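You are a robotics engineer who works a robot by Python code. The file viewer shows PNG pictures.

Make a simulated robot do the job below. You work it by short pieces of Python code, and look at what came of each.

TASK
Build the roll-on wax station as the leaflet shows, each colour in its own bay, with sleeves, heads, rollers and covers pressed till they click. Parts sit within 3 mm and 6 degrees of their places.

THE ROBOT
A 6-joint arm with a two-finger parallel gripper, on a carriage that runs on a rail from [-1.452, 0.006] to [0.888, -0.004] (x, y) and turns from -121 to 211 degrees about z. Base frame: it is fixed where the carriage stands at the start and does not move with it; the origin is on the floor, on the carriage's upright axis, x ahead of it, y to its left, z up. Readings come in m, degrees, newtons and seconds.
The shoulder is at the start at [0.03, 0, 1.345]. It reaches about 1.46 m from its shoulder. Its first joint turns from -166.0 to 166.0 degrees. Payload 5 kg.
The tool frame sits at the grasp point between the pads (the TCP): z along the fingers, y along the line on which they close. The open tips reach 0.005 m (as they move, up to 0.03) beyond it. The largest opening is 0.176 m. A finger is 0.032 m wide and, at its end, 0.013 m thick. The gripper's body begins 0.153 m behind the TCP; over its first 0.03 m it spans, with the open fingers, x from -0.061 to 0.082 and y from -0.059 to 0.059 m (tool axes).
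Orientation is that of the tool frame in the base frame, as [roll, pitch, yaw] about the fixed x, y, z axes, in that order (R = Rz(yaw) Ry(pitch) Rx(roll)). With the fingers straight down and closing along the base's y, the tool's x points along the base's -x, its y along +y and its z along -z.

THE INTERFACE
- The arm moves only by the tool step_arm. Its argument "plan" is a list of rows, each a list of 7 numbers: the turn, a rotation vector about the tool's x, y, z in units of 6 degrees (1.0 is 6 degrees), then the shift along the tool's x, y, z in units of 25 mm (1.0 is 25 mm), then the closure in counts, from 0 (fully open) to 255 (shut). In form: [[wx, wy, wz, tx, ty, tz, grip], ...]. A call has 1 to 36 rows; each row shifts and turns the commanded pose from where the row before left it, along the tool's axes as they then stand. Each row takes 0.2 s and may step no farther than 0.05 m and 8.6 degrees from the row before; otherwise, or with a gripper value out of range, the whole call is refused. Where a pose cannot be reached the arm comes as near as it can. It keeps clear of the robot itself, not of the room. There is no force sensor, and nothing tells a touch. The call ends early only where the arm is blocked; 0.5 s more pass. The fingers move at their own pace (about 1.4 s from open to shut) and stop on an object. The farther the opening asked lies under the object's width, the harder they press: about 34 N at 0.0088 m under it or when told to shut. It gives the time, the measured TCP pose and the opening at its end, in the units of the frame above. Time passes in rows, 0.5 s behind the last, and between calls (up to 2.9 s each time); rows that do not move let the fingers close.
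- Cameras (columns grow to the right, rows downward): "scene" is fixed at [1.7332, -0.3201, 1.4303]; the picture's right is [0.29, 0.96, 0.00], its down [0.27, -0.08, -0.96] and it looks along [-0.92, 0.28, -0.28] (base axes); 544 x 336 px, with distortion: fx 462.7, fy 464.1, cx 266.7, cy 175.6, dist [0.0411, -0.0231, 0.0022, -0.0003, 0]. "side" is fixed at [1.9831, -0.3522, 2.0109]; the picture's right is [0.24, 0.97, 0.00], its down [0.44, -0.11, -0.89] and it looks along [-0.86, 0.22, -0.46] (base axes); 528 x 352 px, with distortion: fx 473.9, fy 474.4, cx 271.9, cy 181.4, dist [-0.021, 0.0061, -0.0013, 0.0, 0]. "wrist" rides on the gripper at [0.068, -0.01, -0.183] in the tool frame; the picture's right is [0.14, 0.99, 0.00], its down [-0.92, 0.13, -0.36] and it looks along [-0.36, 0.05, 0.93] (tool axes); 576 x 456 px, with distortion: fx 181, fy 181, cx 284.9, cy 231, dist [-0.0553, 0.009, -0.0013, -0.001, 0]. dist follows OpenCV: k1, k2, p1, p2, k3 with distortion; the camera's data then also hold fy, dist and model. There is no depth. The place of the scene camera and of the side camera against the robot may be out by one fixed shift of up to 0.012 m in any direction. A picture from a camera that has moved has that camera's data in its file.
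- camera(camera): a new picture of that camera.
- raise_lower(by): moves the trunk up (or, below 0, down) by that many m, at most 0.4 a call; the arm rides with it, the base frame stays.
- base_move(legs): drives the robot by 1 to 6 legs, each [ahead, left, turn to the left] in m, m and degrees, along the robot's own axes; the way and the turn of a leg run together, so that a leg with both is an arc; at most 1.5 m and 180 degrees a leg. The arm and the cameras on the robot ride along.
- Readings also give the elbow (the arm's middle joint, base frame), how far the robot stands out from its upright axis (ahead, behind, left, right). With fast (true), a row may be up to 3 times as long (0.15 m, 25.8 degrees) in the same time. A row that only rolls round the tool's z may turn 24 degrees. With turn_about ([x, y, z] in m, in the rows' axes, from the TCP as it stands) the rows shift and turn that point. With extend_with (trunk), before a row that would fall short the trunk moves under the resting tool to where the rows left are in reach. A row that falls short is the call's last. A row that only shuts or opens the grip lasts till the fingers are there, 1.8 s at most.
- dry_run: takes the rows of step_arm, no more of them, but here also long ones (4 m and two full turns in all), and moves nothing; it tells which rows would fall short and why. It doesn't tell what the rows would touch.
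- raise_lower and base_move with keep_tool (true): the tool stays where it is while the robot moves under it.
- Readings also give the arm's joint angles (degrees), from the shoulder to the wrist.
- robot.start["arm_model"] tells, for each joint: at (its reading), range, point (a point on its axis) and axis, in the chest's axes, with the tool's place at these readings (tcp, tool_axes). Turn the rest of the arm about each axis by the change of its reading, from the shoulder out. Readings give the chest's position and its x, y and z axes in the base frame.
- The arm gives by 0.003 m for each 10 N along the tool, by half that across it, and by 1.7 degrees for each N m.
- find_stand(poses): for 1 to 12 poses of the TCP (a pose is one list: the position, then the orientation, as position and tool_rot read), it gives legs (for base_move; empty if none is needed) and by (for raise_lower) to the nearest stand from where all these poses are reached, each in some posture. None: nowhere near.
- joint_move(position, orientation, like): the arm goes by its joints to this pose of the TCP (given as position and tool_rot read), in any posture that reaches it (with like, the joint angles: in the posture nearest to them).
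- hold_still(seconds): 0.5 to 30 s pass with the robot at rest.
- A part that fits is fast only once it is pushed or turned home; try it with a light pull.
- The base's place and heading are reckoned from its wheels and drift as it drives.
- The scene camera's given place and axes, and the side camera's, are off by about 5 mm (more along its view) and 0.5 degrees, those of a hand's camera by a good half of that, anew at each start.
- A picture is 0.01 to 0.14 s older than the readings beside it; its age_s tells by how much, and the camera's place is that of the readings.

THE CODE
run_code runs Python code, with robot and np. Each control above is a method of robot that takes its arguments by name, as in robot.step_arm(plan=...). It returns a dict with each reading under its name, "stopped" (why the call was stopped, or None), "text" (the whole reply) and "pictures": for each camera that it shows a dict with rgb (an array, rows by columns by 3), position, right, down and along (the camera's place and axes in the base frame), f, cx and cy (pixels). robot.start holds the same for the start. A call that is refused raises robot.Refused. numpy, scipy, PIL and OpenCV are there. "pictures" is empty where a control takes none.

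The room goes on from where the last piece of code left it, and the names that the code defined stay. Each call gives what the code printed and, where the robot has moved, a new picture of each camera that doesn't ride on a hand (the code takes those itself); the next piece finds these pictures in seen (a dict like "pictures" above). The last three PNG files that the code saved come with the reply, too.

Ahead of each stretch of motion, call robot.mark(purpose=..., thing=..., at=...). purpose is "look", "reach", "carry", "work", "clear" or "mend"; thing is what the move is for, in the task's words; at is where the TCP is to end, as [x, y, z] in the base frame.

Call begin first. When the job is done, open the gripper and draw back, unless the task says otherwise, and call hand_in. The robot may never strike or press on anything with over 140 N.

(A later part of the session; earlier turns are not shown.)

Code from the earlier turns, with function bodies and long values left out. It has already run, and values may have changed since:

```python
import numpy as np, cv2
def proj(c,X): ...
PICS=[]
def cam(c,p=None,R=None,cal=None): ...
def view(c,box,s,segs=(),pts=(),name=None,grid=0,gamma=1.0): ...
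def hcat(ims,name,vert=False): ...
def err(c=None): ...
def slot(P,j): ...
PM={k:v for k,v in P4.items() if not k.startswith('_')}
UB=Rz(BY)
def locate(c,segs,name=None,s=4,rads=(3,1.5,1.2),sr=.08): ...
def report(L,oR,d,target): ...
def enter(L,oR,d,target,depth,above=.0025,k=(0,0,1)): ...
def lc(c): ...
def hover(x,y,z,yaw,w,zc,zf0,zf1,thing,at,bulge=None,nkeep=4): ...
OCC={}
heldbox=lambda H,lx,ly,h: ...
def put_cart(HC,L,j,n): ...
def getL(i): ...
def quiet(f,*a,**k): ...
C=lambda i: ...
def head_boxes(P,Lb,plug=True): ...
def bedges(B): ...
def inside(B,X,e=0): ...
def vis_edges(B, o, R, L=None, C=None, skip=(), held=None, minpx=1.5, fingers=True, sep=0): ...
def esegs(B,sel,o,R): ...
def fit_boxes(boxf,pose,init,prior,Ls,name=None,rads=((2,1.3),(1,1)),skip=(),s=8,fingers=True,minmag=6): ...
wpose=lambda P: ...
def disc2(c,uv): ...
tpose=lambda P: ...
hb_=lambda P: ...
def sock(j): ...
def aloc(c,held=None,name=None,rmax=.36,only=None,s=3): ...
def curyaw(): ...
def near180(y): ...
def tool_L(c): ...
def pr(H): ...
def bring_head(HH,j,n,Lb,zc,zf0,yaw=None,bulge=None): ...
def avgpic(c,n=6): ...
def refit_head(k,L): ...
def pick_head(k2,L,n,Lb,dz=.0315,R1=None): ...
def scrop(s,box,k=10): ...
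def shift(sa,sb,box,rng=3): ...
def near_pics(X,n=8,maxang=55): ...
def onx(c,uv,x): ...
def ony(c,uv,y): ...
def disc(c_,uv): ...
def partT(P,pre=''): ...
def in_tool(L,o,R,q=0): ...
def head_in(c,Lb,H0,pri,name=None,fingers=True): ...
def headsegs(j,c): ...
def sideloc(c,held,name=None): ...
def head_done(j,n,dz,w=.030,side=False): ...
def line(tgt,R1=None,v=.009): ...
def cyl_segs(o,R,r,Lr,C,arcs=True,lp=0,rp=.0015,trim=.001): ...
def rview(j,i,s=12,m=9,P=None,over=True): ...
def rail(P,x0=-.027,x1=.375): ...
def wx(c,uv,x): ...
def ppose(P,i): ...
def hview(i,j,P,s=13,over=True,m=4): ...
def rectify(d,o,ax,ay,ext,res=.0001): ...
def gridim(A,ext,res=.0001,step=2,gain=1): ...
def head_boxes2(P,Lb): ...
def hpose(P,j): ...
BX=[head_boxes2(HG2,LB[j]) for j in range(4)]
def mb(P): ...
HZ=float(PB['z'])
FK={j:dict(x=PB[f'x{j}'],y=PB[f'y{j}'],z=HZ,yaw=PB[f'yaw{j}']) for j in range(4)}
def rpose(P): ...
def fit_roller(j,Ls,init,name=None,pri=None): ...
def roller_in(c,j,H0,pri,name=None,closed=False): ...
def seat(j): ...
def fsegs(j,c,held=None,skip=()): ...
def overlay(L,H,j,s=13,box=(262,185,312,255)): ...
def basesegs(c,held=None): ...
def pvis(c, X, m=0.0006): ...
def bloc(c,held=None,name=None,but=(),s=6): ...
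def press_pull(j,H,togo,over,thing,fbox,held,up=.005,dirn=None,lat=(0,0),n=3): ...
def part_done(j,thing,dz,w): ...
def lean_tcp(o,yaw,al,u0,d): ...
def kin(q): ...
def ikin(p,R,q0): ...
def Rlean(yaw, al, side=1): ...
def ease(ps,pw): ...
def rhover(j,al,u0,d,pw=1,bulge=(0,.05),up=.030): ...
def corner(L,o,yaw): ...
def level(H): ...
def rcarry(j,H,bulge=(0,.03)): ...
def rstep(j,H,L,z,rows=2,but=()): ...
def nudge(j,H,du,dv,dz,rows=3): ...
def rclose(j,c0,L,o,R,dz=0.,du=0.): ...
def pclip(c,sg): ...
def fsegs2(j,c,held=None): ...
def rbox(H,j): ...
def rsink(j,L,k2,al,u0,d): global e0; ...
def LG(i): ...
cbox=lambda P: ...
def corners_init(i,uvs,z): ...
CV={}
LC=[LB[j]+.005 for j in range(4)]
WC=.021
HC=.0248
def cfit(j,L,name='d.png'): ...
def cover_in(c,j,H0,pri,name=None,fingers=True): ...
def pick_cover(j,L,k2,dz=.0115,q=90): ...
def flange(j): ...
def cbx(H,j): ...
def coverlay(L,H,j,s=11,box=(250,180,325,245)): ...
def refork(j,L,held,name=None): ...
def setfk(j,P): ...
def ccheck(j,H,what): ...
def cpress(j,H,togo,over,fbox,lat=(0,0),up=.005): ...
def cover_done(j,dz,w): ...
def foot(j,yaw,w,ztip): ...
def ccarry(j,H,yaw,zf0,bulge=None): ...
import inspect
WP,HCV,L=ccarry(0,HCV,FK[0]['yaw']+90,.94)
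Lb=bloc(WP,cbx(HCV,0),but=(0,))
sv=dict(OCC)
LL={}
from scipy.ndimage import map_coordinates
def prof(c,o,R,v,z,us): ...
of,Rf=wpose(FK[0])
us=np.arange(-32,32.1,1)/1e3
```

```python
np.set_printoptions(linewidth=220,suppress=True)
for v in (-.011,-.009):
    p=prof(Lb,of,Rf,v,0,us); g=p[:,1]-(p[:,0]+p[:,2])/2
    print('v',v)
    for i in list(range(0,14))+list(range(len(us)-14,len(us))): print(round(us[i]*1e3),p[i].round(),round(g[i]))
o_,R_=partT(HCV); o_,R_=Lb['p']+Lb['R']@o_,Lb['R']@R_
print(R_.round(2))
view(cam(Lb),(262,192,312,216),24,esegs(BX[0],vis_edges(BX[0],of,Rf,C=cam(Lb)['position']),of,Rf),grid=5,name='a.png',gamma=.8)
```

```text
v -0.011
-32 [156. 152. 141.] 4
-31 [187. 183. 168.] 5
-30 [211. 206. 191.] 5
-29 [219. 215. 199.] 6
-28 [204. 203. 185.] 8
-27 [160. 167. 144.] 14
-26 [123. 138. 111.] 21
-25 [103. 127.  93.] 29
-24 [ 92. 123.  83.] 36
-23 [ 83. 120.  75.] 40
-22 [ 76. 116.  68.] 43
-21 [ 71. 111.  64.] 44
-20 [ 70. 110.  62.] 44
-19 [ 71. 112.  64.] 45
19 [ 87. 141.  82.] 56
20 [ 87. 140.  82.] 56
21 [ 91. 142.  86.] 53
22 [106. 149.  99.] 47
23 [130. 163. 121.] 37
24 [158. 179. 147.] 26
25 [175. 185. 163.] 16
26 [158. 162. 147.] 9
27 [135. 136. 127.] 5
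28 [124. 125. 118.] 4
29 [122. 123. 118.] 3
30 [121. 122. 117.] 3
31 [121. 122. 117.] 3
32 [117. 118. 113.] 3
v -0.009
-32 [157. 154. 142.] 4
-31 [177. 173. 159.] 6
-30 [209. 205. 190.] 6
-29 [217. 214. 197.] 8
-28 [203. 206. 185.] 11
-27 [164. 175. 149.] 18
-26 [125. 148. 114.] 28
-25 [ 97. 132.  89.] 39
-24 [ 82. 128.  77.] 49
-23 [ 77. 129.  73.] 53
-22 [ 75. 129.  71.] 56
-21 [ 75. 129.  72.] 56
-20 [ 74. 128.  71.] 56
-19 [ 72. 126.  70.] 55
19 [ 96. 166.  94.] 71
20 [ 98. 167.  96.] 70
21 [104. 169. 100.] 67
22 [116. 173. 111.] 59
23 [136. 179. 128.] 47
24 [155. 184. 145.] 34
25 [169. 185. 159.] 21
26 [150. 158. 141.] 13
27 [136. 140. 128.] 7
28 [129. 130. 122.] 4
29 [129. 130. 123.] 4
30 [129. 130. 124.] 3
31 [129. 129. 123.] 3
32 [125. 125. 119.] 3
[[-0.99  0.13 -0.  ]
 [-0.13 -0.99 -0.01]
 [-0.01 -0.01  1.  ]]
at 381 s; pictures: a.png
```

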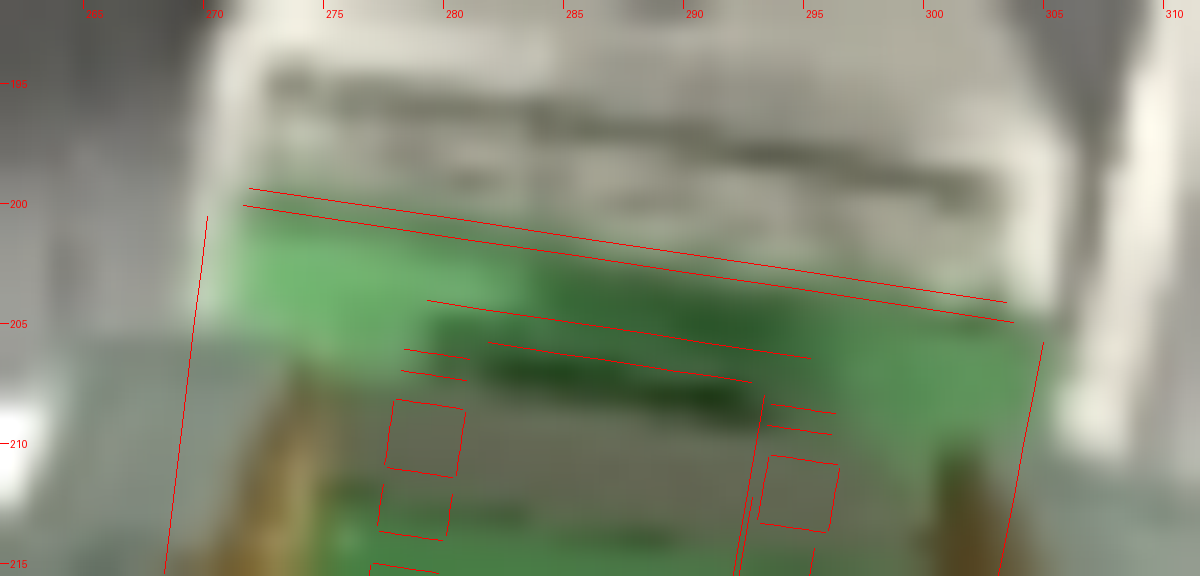

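```python
def chroma(p,j):
    r,g,b=p.T
    return [g-(r+b)/2, b-(r+g)/2, r-g, (r+g)/2-b][j]
def centre(Lx,j,v=-.010,z=0,half=25,verbose=False):
    of,Rf=wpose(FK[j]); us=np.arange(-34,34.01,.25); g=chroma(prof(Lx,of,Rf,v,z,us/1e3),j); out=[]
    for s in (-1,1):
        inn=g[(s*us>half-7)&(s*us<half-4)].mean(); o=g[(s*us>half+4)&(s*us<half+6)].mean(); m=(s*us>half-4)&(s*us<half+4)
        out.append(s*(half-4+8*np.mean((g[m]-o)/(inn-o))))
    return np.round(out,2),round(np.mean(out),2)
sv=dict(OCC); ims=[]
try:
    for i,j,H_ in [(148,1,None),(149,1,None),(152,1,None),(156,3,None),(157,3,None),(160,3,None)]:
        OCC.clear(); OCC.update(sv)
        if i<160: OCC.pop('cv3',None)
        if i<152: OCC.pop('cv1',None)
        c=PICS[i]; hd=None if i in(152,160) else heldbox(dict(x=0,y=0,z=.0115,ax=0,ay=0,az=0,q=90),LC[j],WC,HC)
        import io,contextlib
        with contextlib.redirect_stdout(io.StringIO()): Lx=bloc(c,hd,but=(j,))
        LL[i]=Lx
        print(i,c['name'],centre(Lx,j), 'TCP-flange',(UB.T@(Lx['p']-flange(j))*1e3).round(2))
        of,Rf=wpose(FK[j]); ims.append(view(cam(Lx),(262,190,312,225),11,esegs(BX[j],vis_edges(BX[j],of,Rf,C=cam(Lx)['position']),of,Rf)))
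finally:
    OCC.clear(); OCC.update(sv)
print(centre(Lb,0),(UB.T@(Lb['p']-flange(0))*1e3).round(2))
hcat(ims[:3],'a.png'); hcat(ims[3:],'b.png')
```

```text
148 pre blue cover (array([-24.37,  24.83]), np.float64(0.23)) TCP-flange [-0.38  2.73 61.08]
149 blue cover entered (array([-23.03,  23.48]), np.float64(0.22)) TCP-flange [ 0.59 -0.33 51.6 ]
152 rel blue cover (array([-25.93,  25.61]), np.float64(-0.16)) TCP-flange [ 0.1  -0.96 37.39]
156 pre yellow cover (array([-24.08,  25.36]), np.float64(0.64)) TCP-flange [-1.46  2.62 68.78]
157 yellow cover entered (array([-24.09,  25.16]), np.float64(0.54)) TCP-flange [-0.12  2.32 55.67]
160 rel yellow cover (array([-25.52,  26.83]), np.float64(0.65)) TCP-flange [-0.03  1.18 42.34]
(array([-25.66,  23.8 ]), np.float64(-0.93)) [ 0.09 -0.03 72.48]
at 381 s; pictures: a.png, b.png
```

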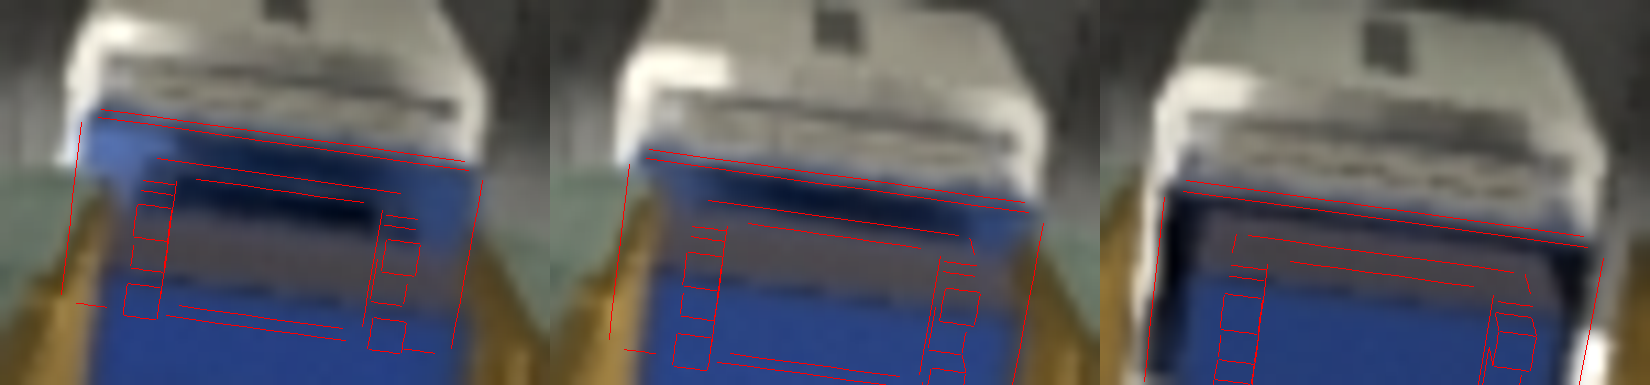

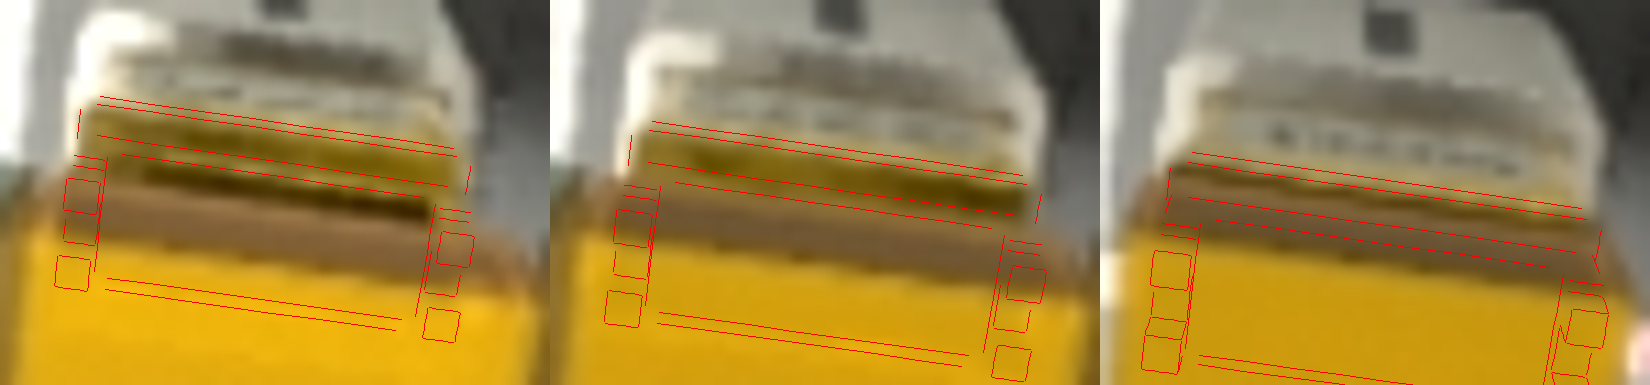

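```python
setfk(0,dict(u=-.0007,v=.0001,a=0.))
L=Lb; e0=err(L)[2]
enter(L,partT(HCV),HC,flange(0),-.0145,above=.0225,k=(0,0,1))
c,L=ccheck(0,HCV,'entered'); print(centre(L,0))
```

```text
part - target (u,v,z) mm [ 1.1  -0.05  5.14] tilt/yaw deg [ 0.8  -0.36  1.03]
t 382.3 cmd [0.5648 0.4482 1.0622] err mm [-0.9  2.4  0.2] rot err [ 0.03 -0.29  0.85] g 255 w 0.0303 stop None
pic 165 green cover entered p [0.564  0.4492 1.0615] -cmd mm [-0.7  1.  -0.7] rot [-0.12 -0.38  0.86] w 0.0303
n 229 med px 0.16 x=-0.0006(0.0004) y=0.0011(0.0004) z=0.0013(0.0009) a=0.1435(0.1071) b=0.0308(0.1113) c=-0.1132(0.0496)
  located: true-cmd mm [-1.3   2.16  0.6 ]
n 369 med px 0.18 x=-0.0000(0.0003) y=-0.0004(0.0003) z=0.0010(0.0004) a=0.1343(0.0718) b=-0.0092(0.1028) c=-0.0342(0.0484)
  located: true-cmd mm [-1.31  1.74  1.61]
  part - target (u,v,z) mm [-0.7   0.88 15.25] tilt/yaw deg [ 0.78 -0.38 -0.  ]
resist 0.7531731758421145
n 82 med px 0.16 x=0.0005(0.0002) z=0.0201(0.0004) ay=-0.7130(0.3947) ly=0.0211(0.0002)
  in tool {'x': 0.47, 'y': -0.02, 'z': 20.11, 'ax': 0.0, 'ay': -0.71, 'az': 0.0}
(array([-24.65,  24.66]), np.float64(0.0))
at 382 s; pictures: scene, side, c.png
```

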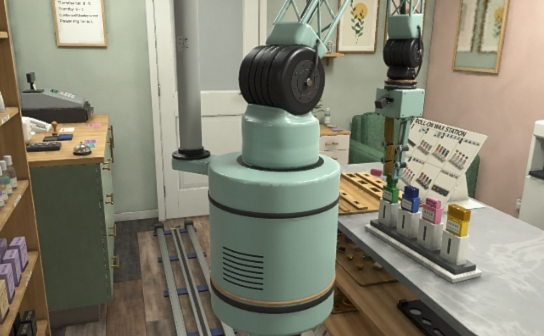

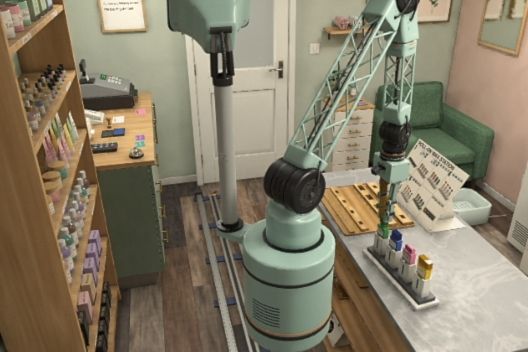

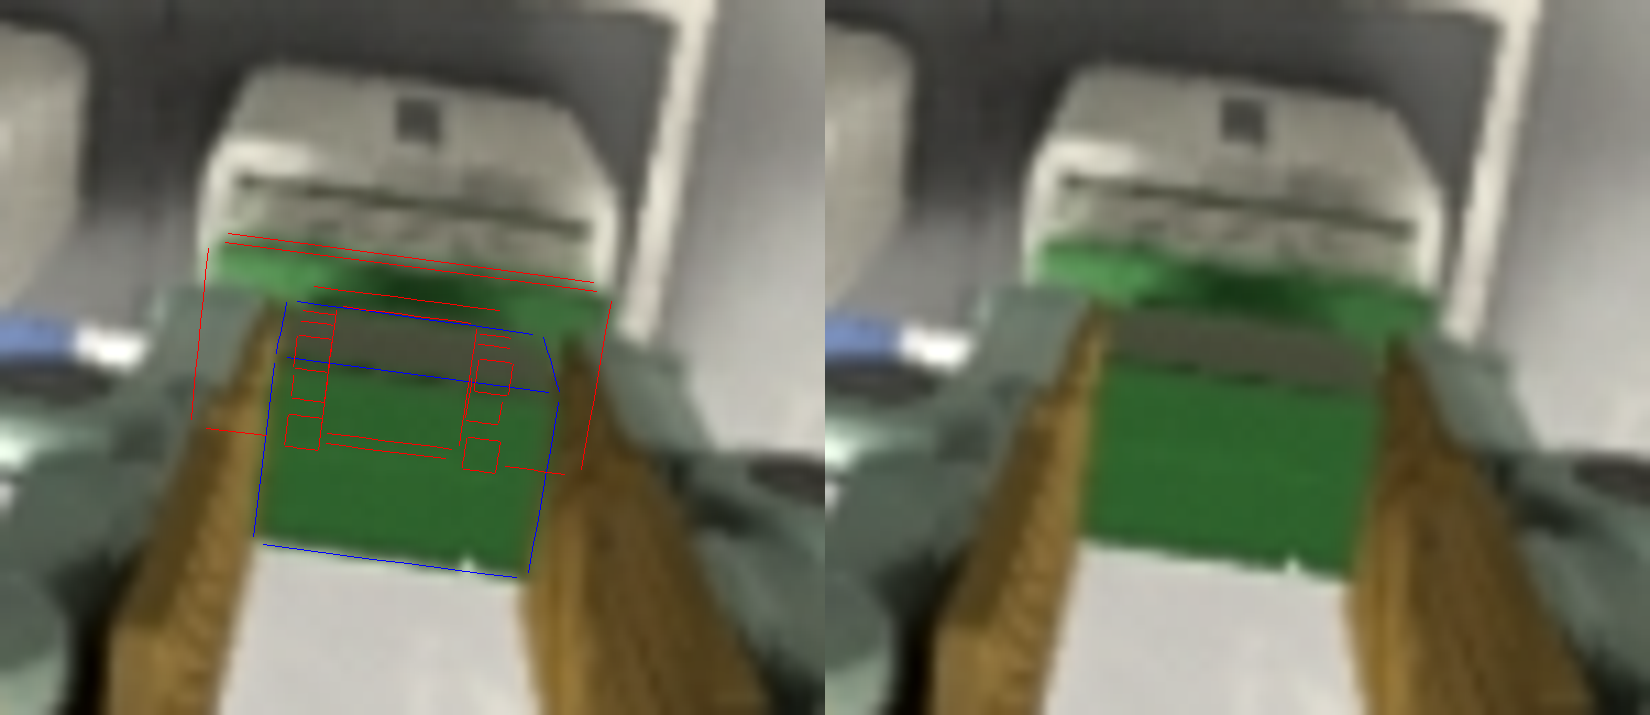

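```python
c,c1,L,L1,seatq=cpress(0,HCV,.0150,.0095,(393,160,410,176),lat=(.0004,-.0005))
```

```text
t 383.7 cmd [0.5652 0.4477 1.0377] err mm [-0.1  0.9  9.7] rot err [ 0.22 -0.17  0.95] g 255 w 0.0303 stop None
pic 166 green cover pressed p [0.5639 0.4487 1.0472] -cmd mm [-1.3  1.   9.5] rot [ 0.04 -0.29  0.75] w 0.0303
n 243 med px 0.16 x=0.0002(0.0004) y=0.0009(0.0003) z=0.0012(0.0009) a=0.1573(0.1074) b=-0.0189(0.1120) c=-0.0143(0.0472)
  located: true-cmd mm [-1.07  1.9  10.69]
n 397 med px 0.18 x=-0.0002(0.0003) y=-0.0003(0.0002) z=0.0003(0.0004) a=0.0879(0.0683) b=-0.0509(0.1013) c=-0.0061(0.0462)
  located: true-cmd mm [-1.31  1.63 11.04]
  part - target (u,v,z) mm [-0.3   0.37  0.18] tilt/yaw deg [ 0.91 -0.39  0.02]
resist 10.180051611034413
n 83 med px 0.16 x=0.0002(0.0003) z=0.0203(0.0007) ay=-0.9624(0.4052) ly=0.0210(0.0002)
  in tool {'x': 0.24, 'y': -0.02, 'z': 20.32, 'ax': 0.0, 'ay': -0.96, 'az': 0.0}
t 384.8 cmd [0.5652 0.4477 1.0522] err mm [-1.   1.4 -1. ] rot err [ 0.13 -0.28  0.95] g 255 w 0.0303 stop None
pic 167 green cover pulled p [0.5655 0.4487 1.0503] -cmd mm [ 0.3  1.  -1.9] rot [ 0.06 -0.39  0.7 ] w 0.0303
n 239 med px 0.16 x=-0.0014(0.0004) y=0.0009(0.0003) z=0.0013(0.0009) a=0.1408(0.1074) b=0.0453(0.1125) c=0.0012(0.0473)
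  located: true-cmd mm [-1.09  1.9  -0.6 ]
n 388 med px 0.19 x=-0.0002(0.0003) y=-0.0005(0.0002) z=0.0009(0.0004) a=0.1153(0.0694) b=-0.0037(0.1017) c=0.0054(0.0462)
  located: true-cmd mm [-1.3   1.44  0.3 ]
  part - target (u,v,z) mm [-0.32  0.21  3.95] tilt/yaw deg [ 0.94 -0.39 -0.01]
resist -0.5543352165933157
label [-0.0264 -0.9898  0.976 ] finger [ 0.1074 -0.8896  0.9906]
at 385 s; pictures: scene, side, a.png, b.png
```

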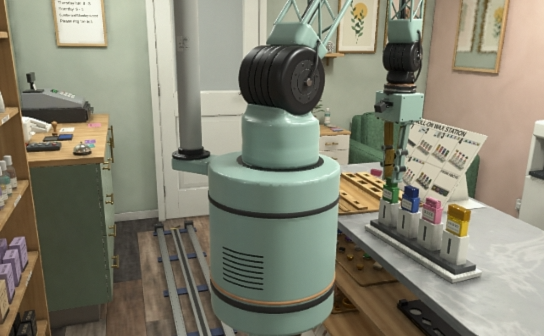

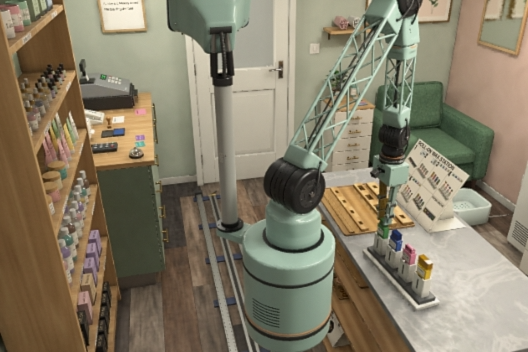

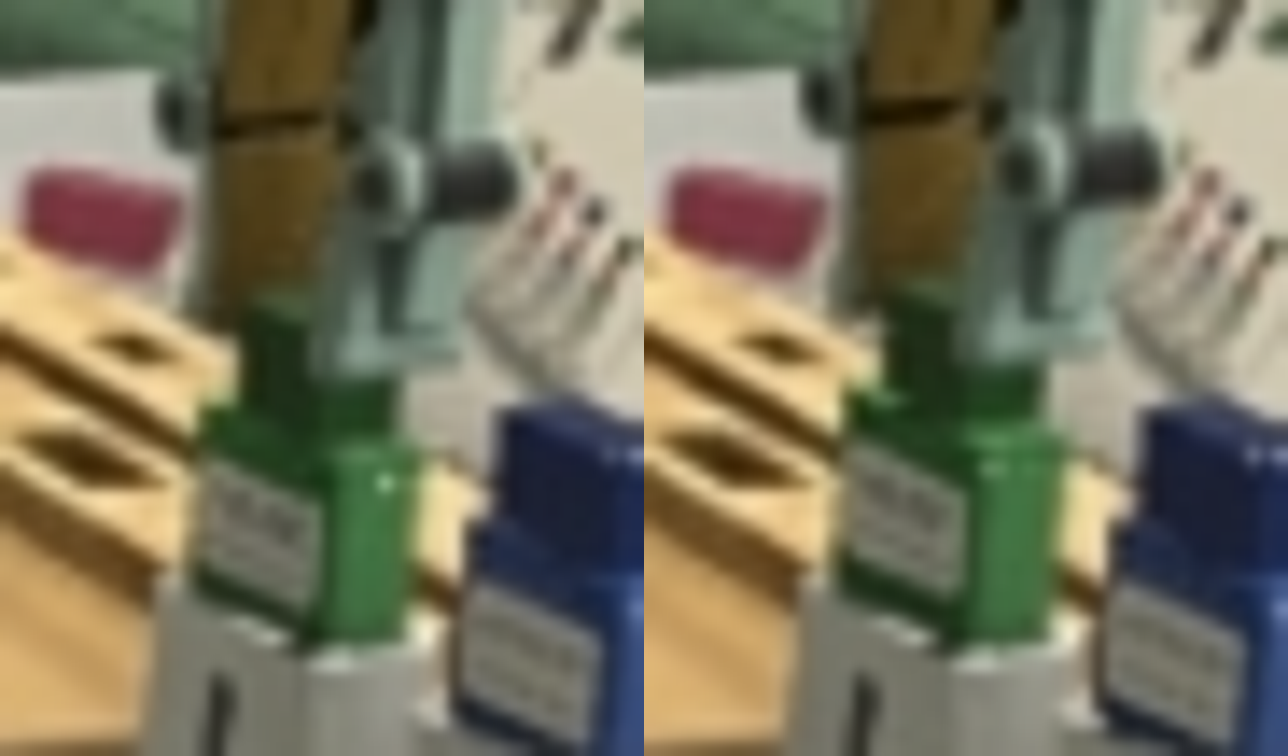

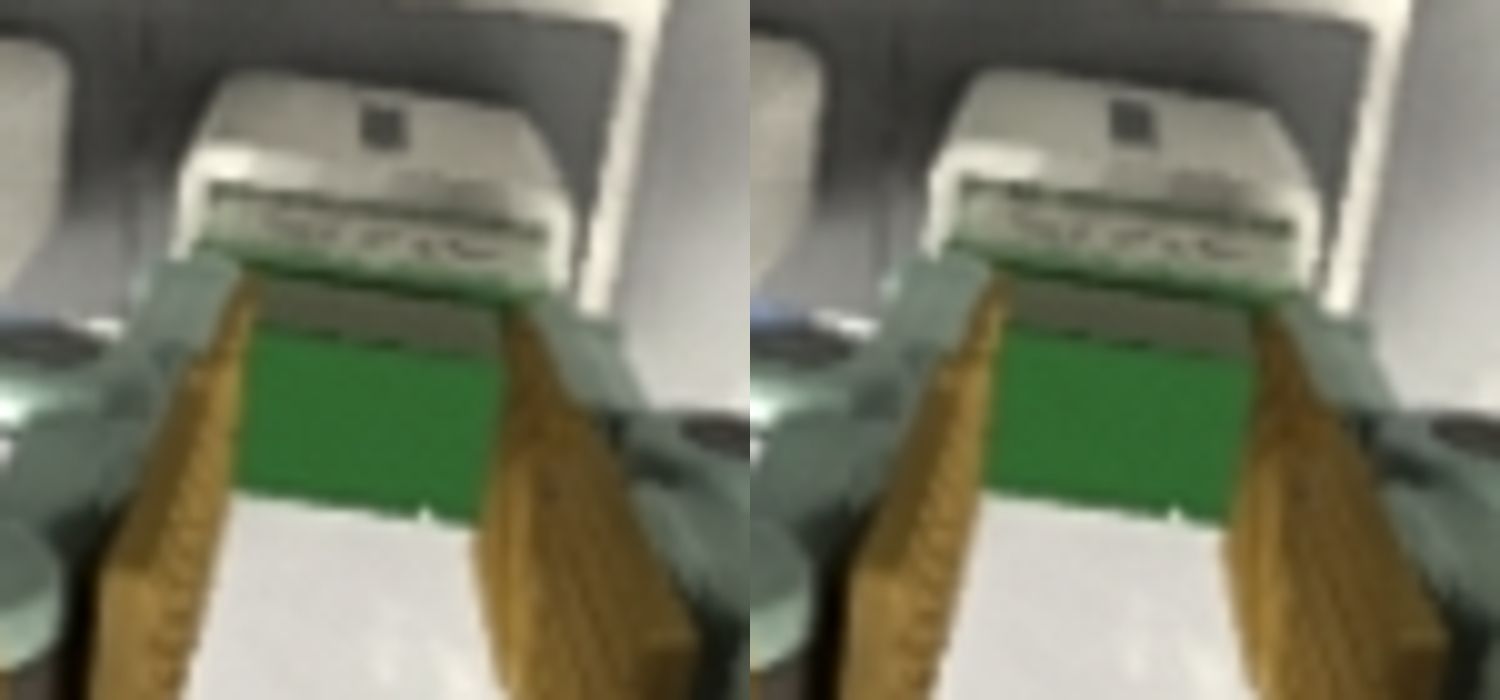

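```python
L=cover_done(0,.0045,LC[0]+.013)
refork(2,L,None,'a.png')
```

```text
t 385.8 cmd [0.5652 0.4477 1.0477] err mm [-0.6  1.  -0.1] rot err [ 0.04 -0.39  0.85] g 193.0 w 0.0429 stop None
pic 168 rel green cover p [0.5644 0.4487 1.0471] -cmd mm [-0.8  1.  -0.6] rot [-0.01 -0.3   0.79] w 0.0429
n 240 med px 0.17 x=-0.0002(0.0004) y=0.0007(0.0003) z=0.0013(0.0009) a=0.1566(0.1071) b=-0.0012(0.1122) c=-0.0547(0.0469)
  located: true-cmd mm [-1.01  1.66  0.7 ]
n 402 med px 0.2 x=-0.0004(0.0003) y=-0.0001(0.0002) z=0.0003(0.0004) a=0.0411(0.0692) b=-0.0675(0.1020) c=-0.0166(0.0462)
  located: true-cmd mm [-1.42  1.54  1.04]
n 79 med px 0.16 x=0.5645(0.0002) y=0.4492(0.0003) z=1.0289(0.0008) yaw=6.4329(0.5074)
  cover - slot (u,v,z) [  0.3925   0.3037 145.256 ] 0.26831898987914204
2 fork shift u,v mm 0.11 -0.05 yaw 0.11 158
at 386 s; pictures: scene, side, c.png, a.png
```

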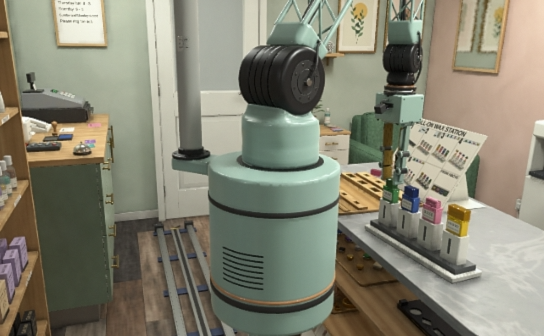

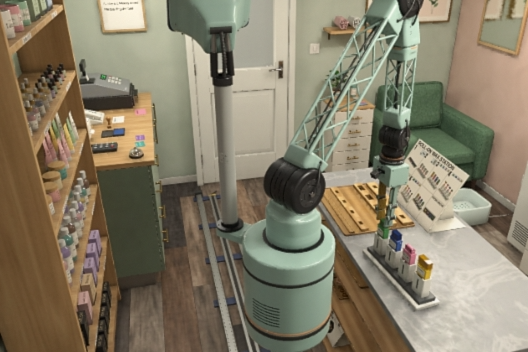

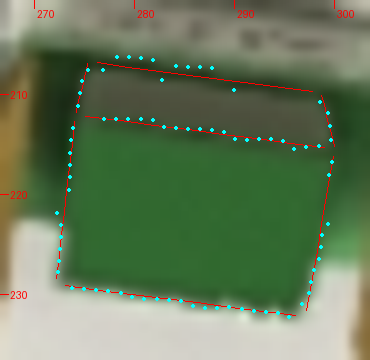

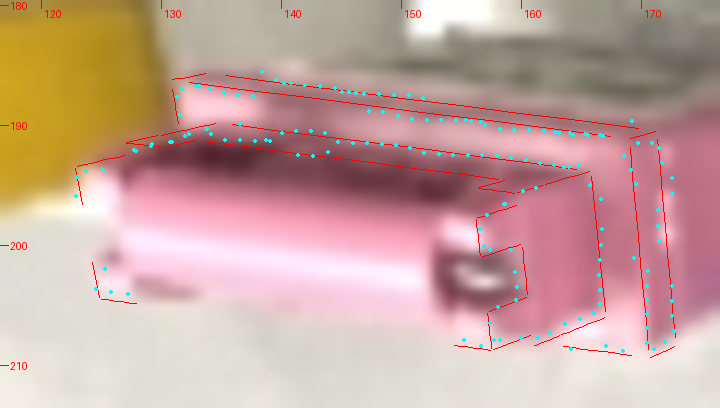

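```python
P=CV[2]
WH=hover(P['x'],P['y'],.8747+.047,P['yaw'],.034,1.088,1.078,1.02,'pink cover',[P['x'],P['y'],.888],bulge=(0,-.04))
L=aloc(WH,rmax=.42); k2=cfit(2,L)
CV[2]={k:v for k,v in k2.items() if k!='_E'}
view(cam(L),(190,140,390,300),6,foot(2,k2['yaw'],.034,.861),name='a.png')
```

```text
t 392.7 cmd [-0.0189  0.7522  0.9221] err mm [-6.  -6.8  0.1] rot err [-0.27 -0.11  0.52] g 206.0 w 0.0339 stop None
32 [-2.7, 77.8, 0.0, 40.5, 0.1, 61.8, 105.1]
pic 169 hover pink cover p [-0.0244  0.7461  0.9215] -cmd mm [-5.4 -6.2 -0.6] rot [-0.37 -0.05  0.53] w 0.0339
n 445 med px 0.06 x=-0.0014(0.0002) y=0.0016(0.0001) z=-0.0002(0.0003) a=0.0444(0.0460) b=0.0288(0.0380) c=-0.0457(0.0295)
  located: true-cmd mm [-6.84 -4.59 -0.73]
n 114 med px 0.19 x=-0.0215(0.0002) y=0.7502(0.0001) yaw=31.5816(0.4141) lx=0.0458(0.0003) ly=0.0213(0.0002)
at 393 s; pictures: scene, side, d.png, a.png
```

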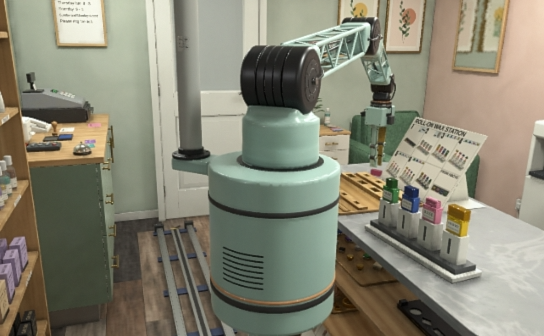

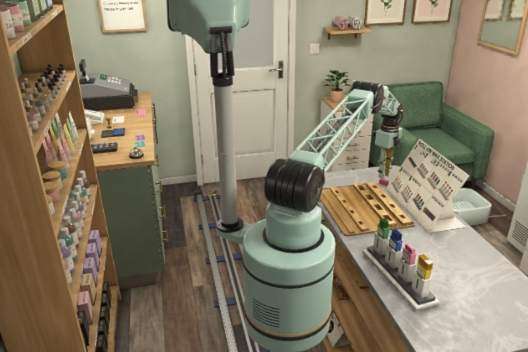

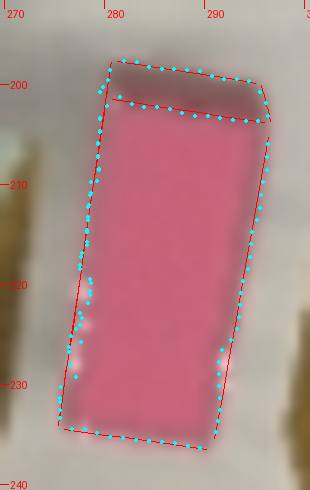

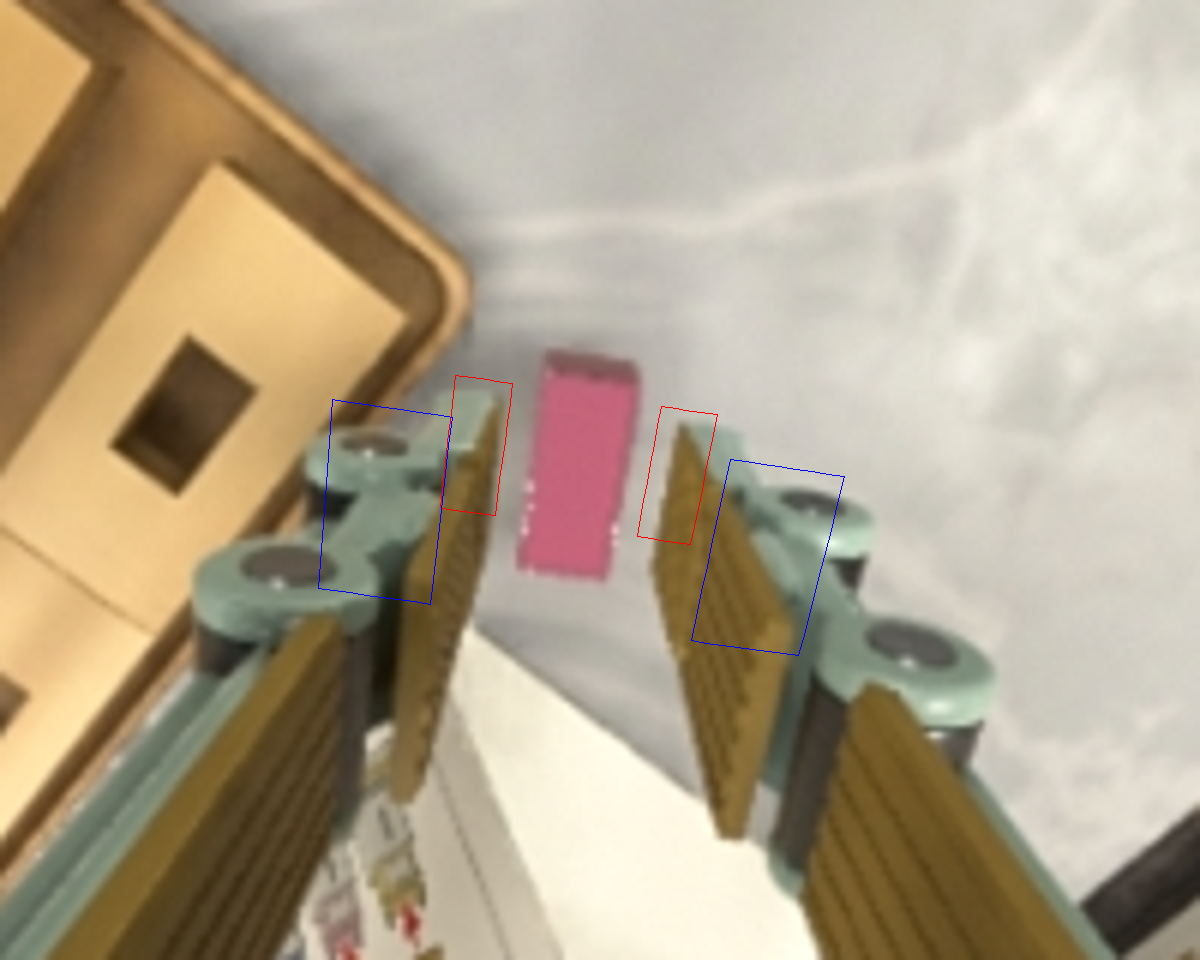

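```python
HCV=pick_cover(2,L,k2,dz=.014,q=0)
```

```text
t 394.1 cmd [-0.0147  0.7548  0.8894] err mm [-4.3 -4.9 -0.2] rot err [-0.27 -0.11  0.92] g 206.0 w 0.0339 stop None
pic 170 around pink cover p [-0.0203  0.7503  0.89  ] -cmd mm [-5.7 -4.5  0.6] rot [-0.36 -0.03  0.93] w 0.0339
n 469 med px 0.07 x=-0.0007(0.0001) y=0.0008(0.0001) z=-0.0005(0.0003) a=0.0704(0.0391) b=0.0214(0.0334) c=-0.0516(0.0283)
  located: true-cmd mm [-6.31 -3.66  0.07]
  in tool {'x': 0.91, 'y': -0.46, 'z': 14.81, 'ax': -0.17, 'ay': -0.09, 'az': 0.78}
resist 0.802327352245169
n 103 med px 0.12 x=0.0008(0.0002) y=-0.0004(0.0001) z=0.0148(0.0003) az=0.7334(0.3124) ly=0.0212(0.0002)
  in tool {'x': 0.78, 'y': -0.41, 'z': 14.77, 'ax': -0.17, 'ay': -0.09, 'az': 0.73}
t 394.9 cmd [-0.0147  0.7548  0.8894] err mm [-4.3 -4.9 -0.2] rot err [-0.27 -0.11  0.92] g 255 w 0.021 stop None
pic 171 held pink cover p [-0.0203  0.7504  0.89  ] -cmd mm [-5.7 -4.5  0.6] rot [-0.35 -0.03  0.93] w 0.021
0.021
n 82 med px 0.23 x=0.0007(0.0002) y=-0.0000(0.0001) z=0.0148(0.0003) ay=0.0192(0.2685) ly=0.0208(0.0002)
  in tool {'x': 0.69, 'y': -0.03, 'z': 14.77, 'ax': 0.0, 'ay': 0.02, 'az': 0.0}
at 395 s; pictures: scene, side, a.png, d.png, e.png
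```

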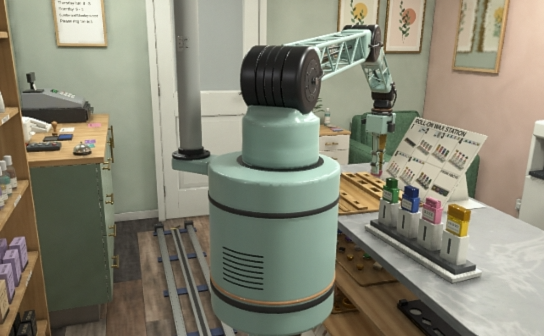

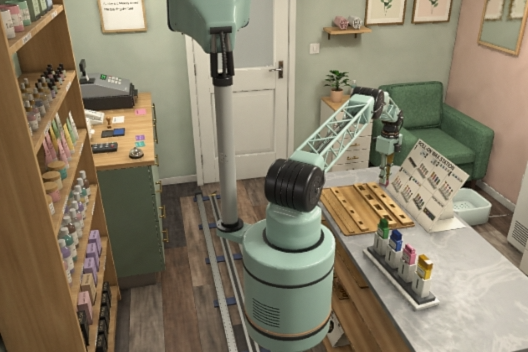

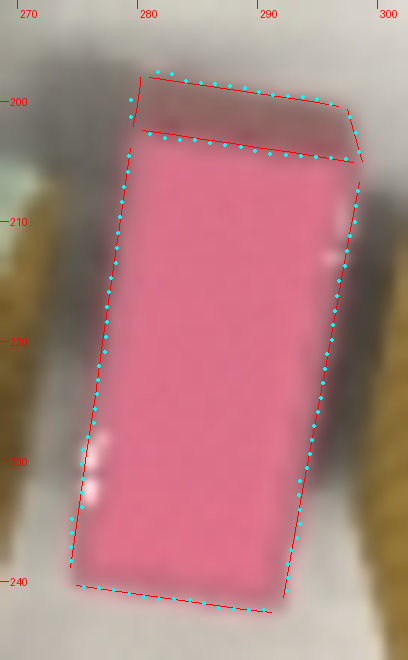

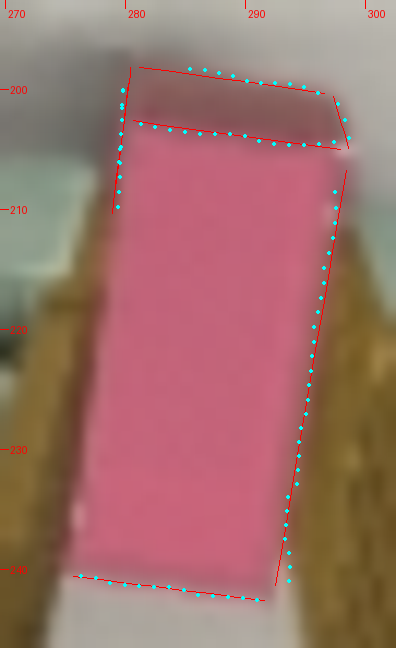

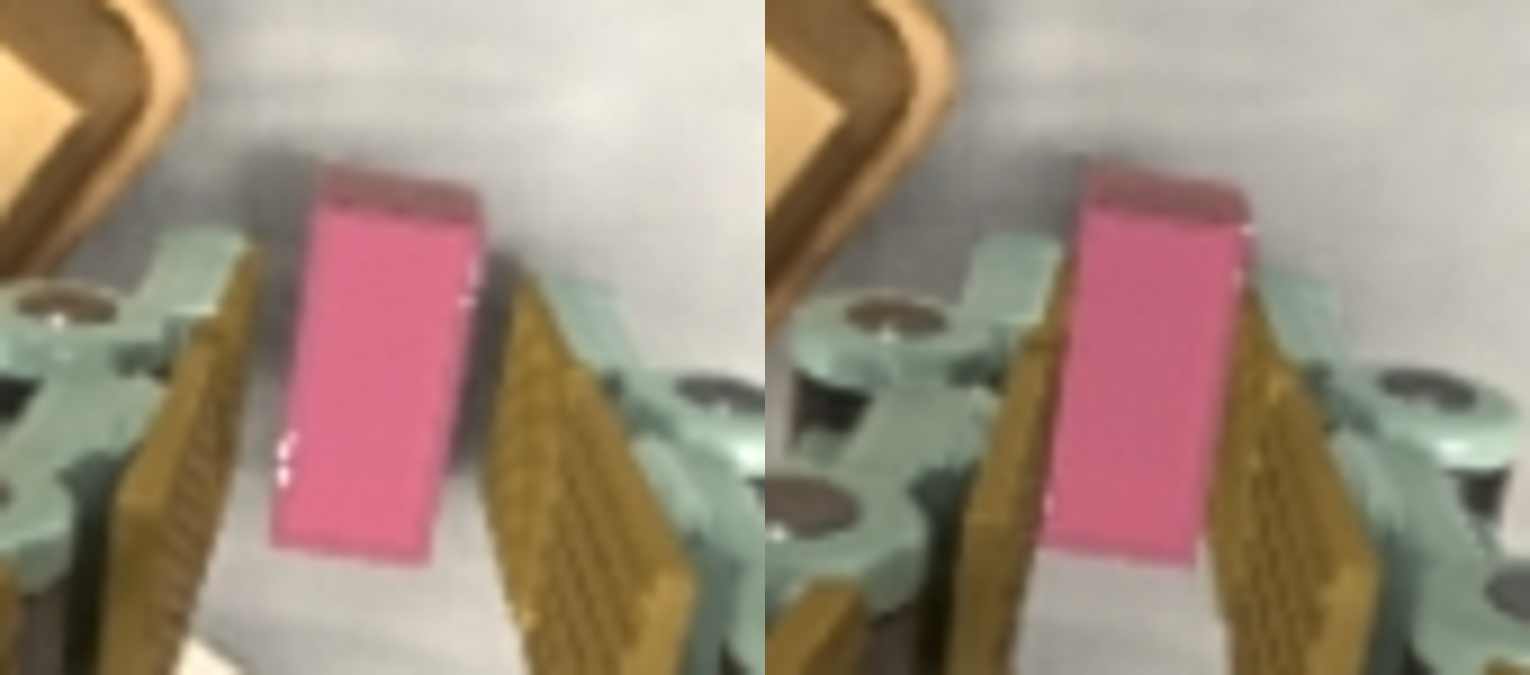

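```python
WP,HCV,L=ccarry(2,HCV,FK[2]['yaw']-.5,1.0)
```

```text
t 402.6 cmd [0.7414 0.4655 1.0697] err mm [-0.4  2.1  1.3] rot err [ 0.11 -0.08  0.86] g 255 w 0.021 stop None
36 [40.6, 32.0, 0.0, 145.2, -2.4, 2.5, 90.2]
pic 172 pre pink cover p [0.7393 0.4704 1.07  ] -cmd mm [-2.1  4.9  0.3] rot [0.04 0.08 0.83] w 0.021
n 81 med px 0.22 x=0.0006(0.0001) z=0.0148(0.0002) ay=0.0925(0.2616) ly=0.0209(0.0002)
  in tool {'x': 0.63, 'y': -0.03, 'z': 14.8, 'ax': 0.0, 'ay': 0.09, 'az': 0.0}
n 201 med px 0.12 x=0.0007(0.0005) y=-0.0016(0.0004) z=0.0009(0.0006) a=-0.0603(0.1105) b=-0.0253(0.1066) c=-0.0875(0.0696)
  located: true-cmd mm [-1.38  3.34  1.18]
n 224 med px 0.13 x=-0.0002(0.0003) y=-0.0002(0.0004) z=0.0002(0.0006) a=0.0088(0.1101) b=-0.0394(0.0954) c=-0.0543(0.0682)
  located: true-cmd mm [-1.62  3.17  1.42]
  part - target (u,v,z) mm [-0.23  0.41 27.79] tilt/yaw deg [0.09 0.1  0.17]
at 403 s; pictures: scene, side, b.png, a.png, c.png
```

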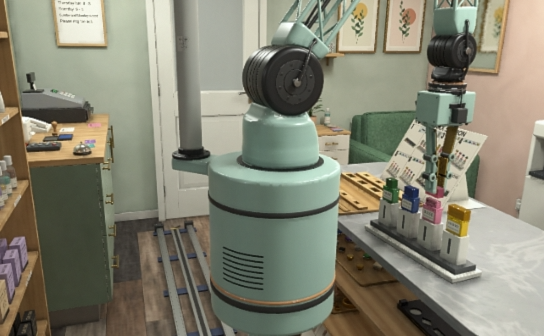

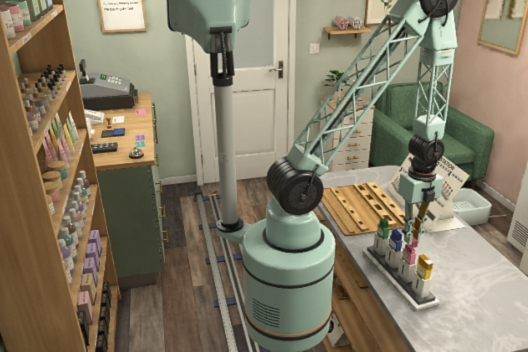

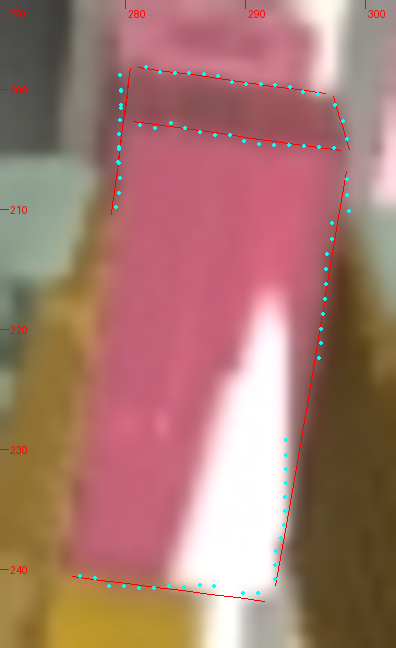

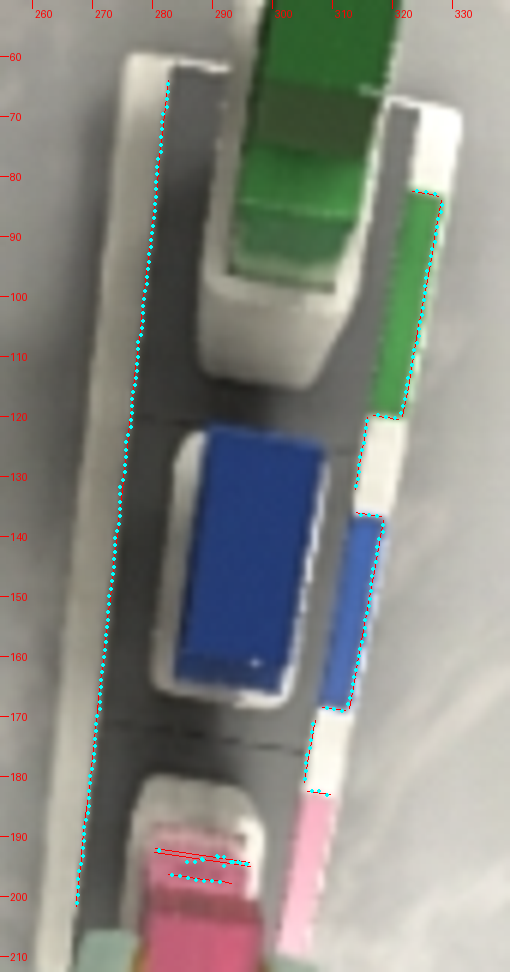

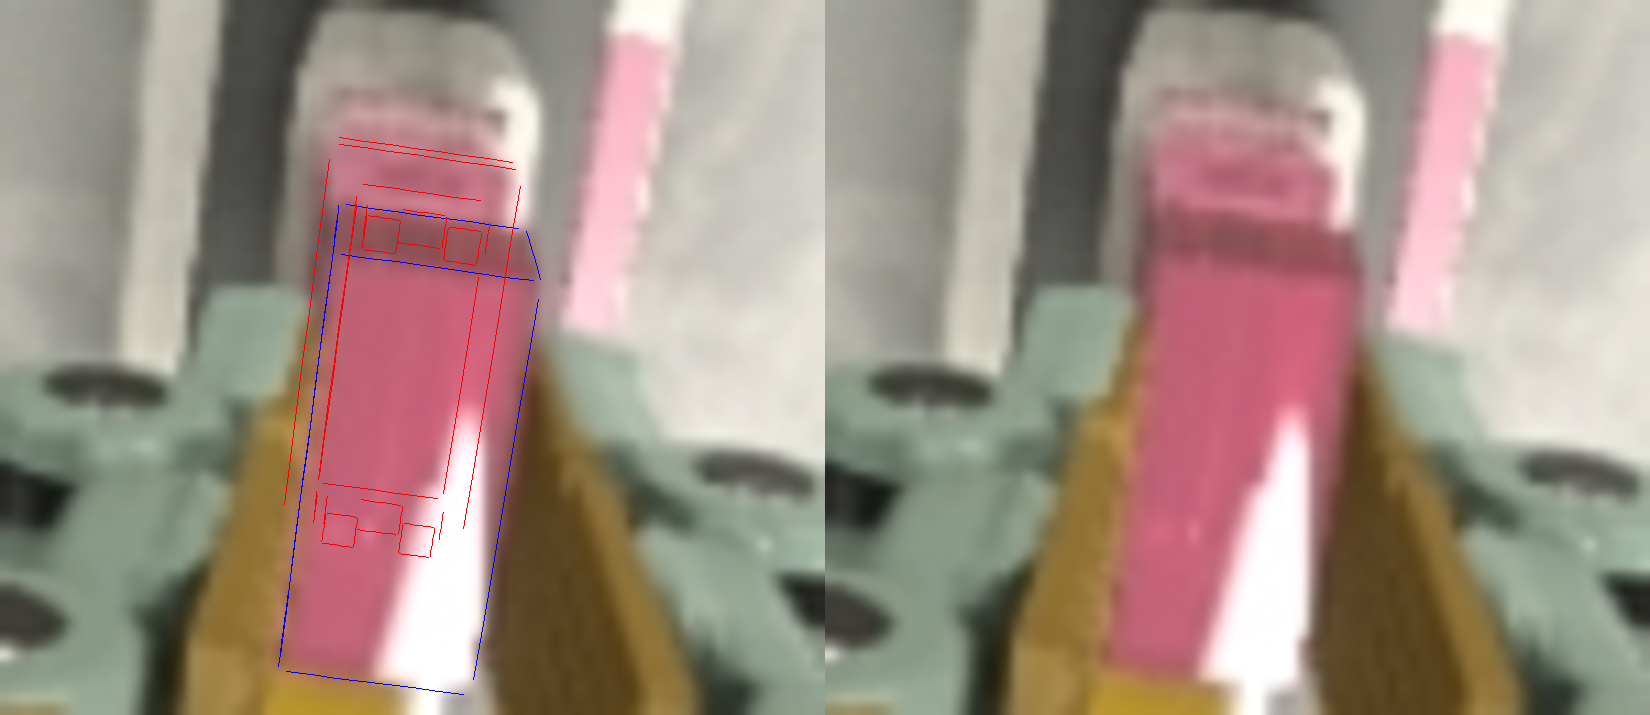

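```python
def quiet(f,*a,**k):
    with contextlib.redirect_stdout(io.StringIO()): return f(*a,**k)
def baseonly(c,held=None):
    L1=quiet(locate,c,basesegs(c,held),None,rads=(4,2,1.2),sr=.12); return quiet(locate,L1,basesegs(L1,held),None,rads=(1.5,1.2,1.1),sr=.12)
sv=dict(OCC)
try:
    for k in ('cv0','cv1','cv3'): OCC.pop(k,None)
    for i in (126,135,144):
        Lx=baseonly(PICS[i]); print(i,PICS[i]['name'],(err(Lx)*1e3).round(2))
        for j in (1,2,3):
            try: refork(j,Lx,None,'a.png' if (i,j)==(126,2) else 'b.png' if (i,j)==(135,2) else None)
            except Exception as e: print(j,'-')
finally:
    OCC.clear(); OCC.update(sv)
Lb=baseonly(WP,cbx(HCV,2)); report(Lb,partT(HCV),HC,flange(2))
for j in (0,1,3):
    try:
        P=quiet(fit_boxes,cbox,wpose,dict(FK[j],z=HZ+HC,lx=LC[j],ly=WC,h=HC),dict(x=.001,y=.001,z=.001,yaw=.7),[Lb],'c.png' if j==1 else None,s=10,skip=(f'cv{j}',f'hd{j}',f'ct{j}',f'rl{j}'),rads=((1.5,1.2),(1,1)))
        print(j,'cover - slot',(UB.T@(wpose(P)[0]-slot(PM,j))*1e3).round(2))
    except Exception as e: print(j,e)
of,Rf=wpose(FK[2]); vs=np.arange(-18,18.1,1)
for u in (-.023,-.021):
    uv=proj(cam(Lb),np.array([of+Rf@[u,v/1e3,0] for v in vs])); im=np.asarray(WP['rgb']).astype(float)
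    p=np.stack([map_coordinates(im[...,k],[uv[:,1],uv[:,0]],order=1) for k in range(3)],1)
    print(u,[(int(v),int(a),int(b)) for v,a,b in zip(vs,p[:,1],p[:,0]-p[:,1]) if abs(v)>7])
```

```text
126 rel pink roller [-1.08  3.84  0.2 ]
1 fork shift u,v mm -0.68 -0.04 yaw 0.11 194
2 fork shift u,v mm -1.05 -0.94 yaw 0.25 138
3 fork shift u,v mm -0.83 0.4 yaw -0.35 179
135 rel blue roller [-1.4   3.17 -1.33]
1 fork shift u,v mm -0.38 -0.16 yaw -0.07 149
2 fork shift u,v mm -1.43 -1.13 yaw 0.06 136
3 fork shift u,v mm -0.06 -0.31 yaw 0.01 97
144 rel green roller [ 0.27  3.12 -1.59]
1 fork shift u,v mm -0.9 -0.15 yaw -0.5 147
2 fork shift u,v mm -1.27 -1.0 yaw 0.14 111
3 fork shift u,v mm -1.53 -0.19 yaw 0.06 78
  part - target (u,v,z) mm [ 0.06  0.43 27.94] tilt/yaw deg [0.08 0.13 0.18]
0 cover - slot [  1.27  -0.1  145.18]
1 cover - slot [  1.34  -0.81 146.24]
3 cover - slot [  1.25  -0.45 145.42]
-0.023 [(-18, 75, 2), (-17, 114, 4), (-16, 127, 8), (-15, 129, 13), (-14, 124, 21), (-13, 122, 34), (-12, 123, 48), (-11, 123, 60), (-10, 121, 68), (-9, 118, 71), (-8, 117, 74), (8, 116, 72), (9, 122, 65), (10, 147, 53), (11, 188, 38), (12, 228, 22), (13, 206, 12), (14, 173, 5), (15, 148, 2), (16, 148, 3), (17, 148, 7), (18, 147, 14)]
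-0.021 [(-18, 69, 2), (-17, 104, 4), (-16, 122, 7), (-15, 124, 12), (-14, 116, 22), (-13, 111, 35), (-12, 113, 48), (-11, 126, 61), (-10, 125, 68), (-9, 123, 73), (-8, 119, 76), (8, 119, 77), (9, 124, 70), (10, 144, 59), (11, 187, 44), (12, 219, 28), (13, 216, 16), (14, 178, 7), (15, 157, 4), (16, 150, 3), (17, 150, 5), (18, 146, 12)]
at 403 s; pictures: a.png, b.png, c.png
```

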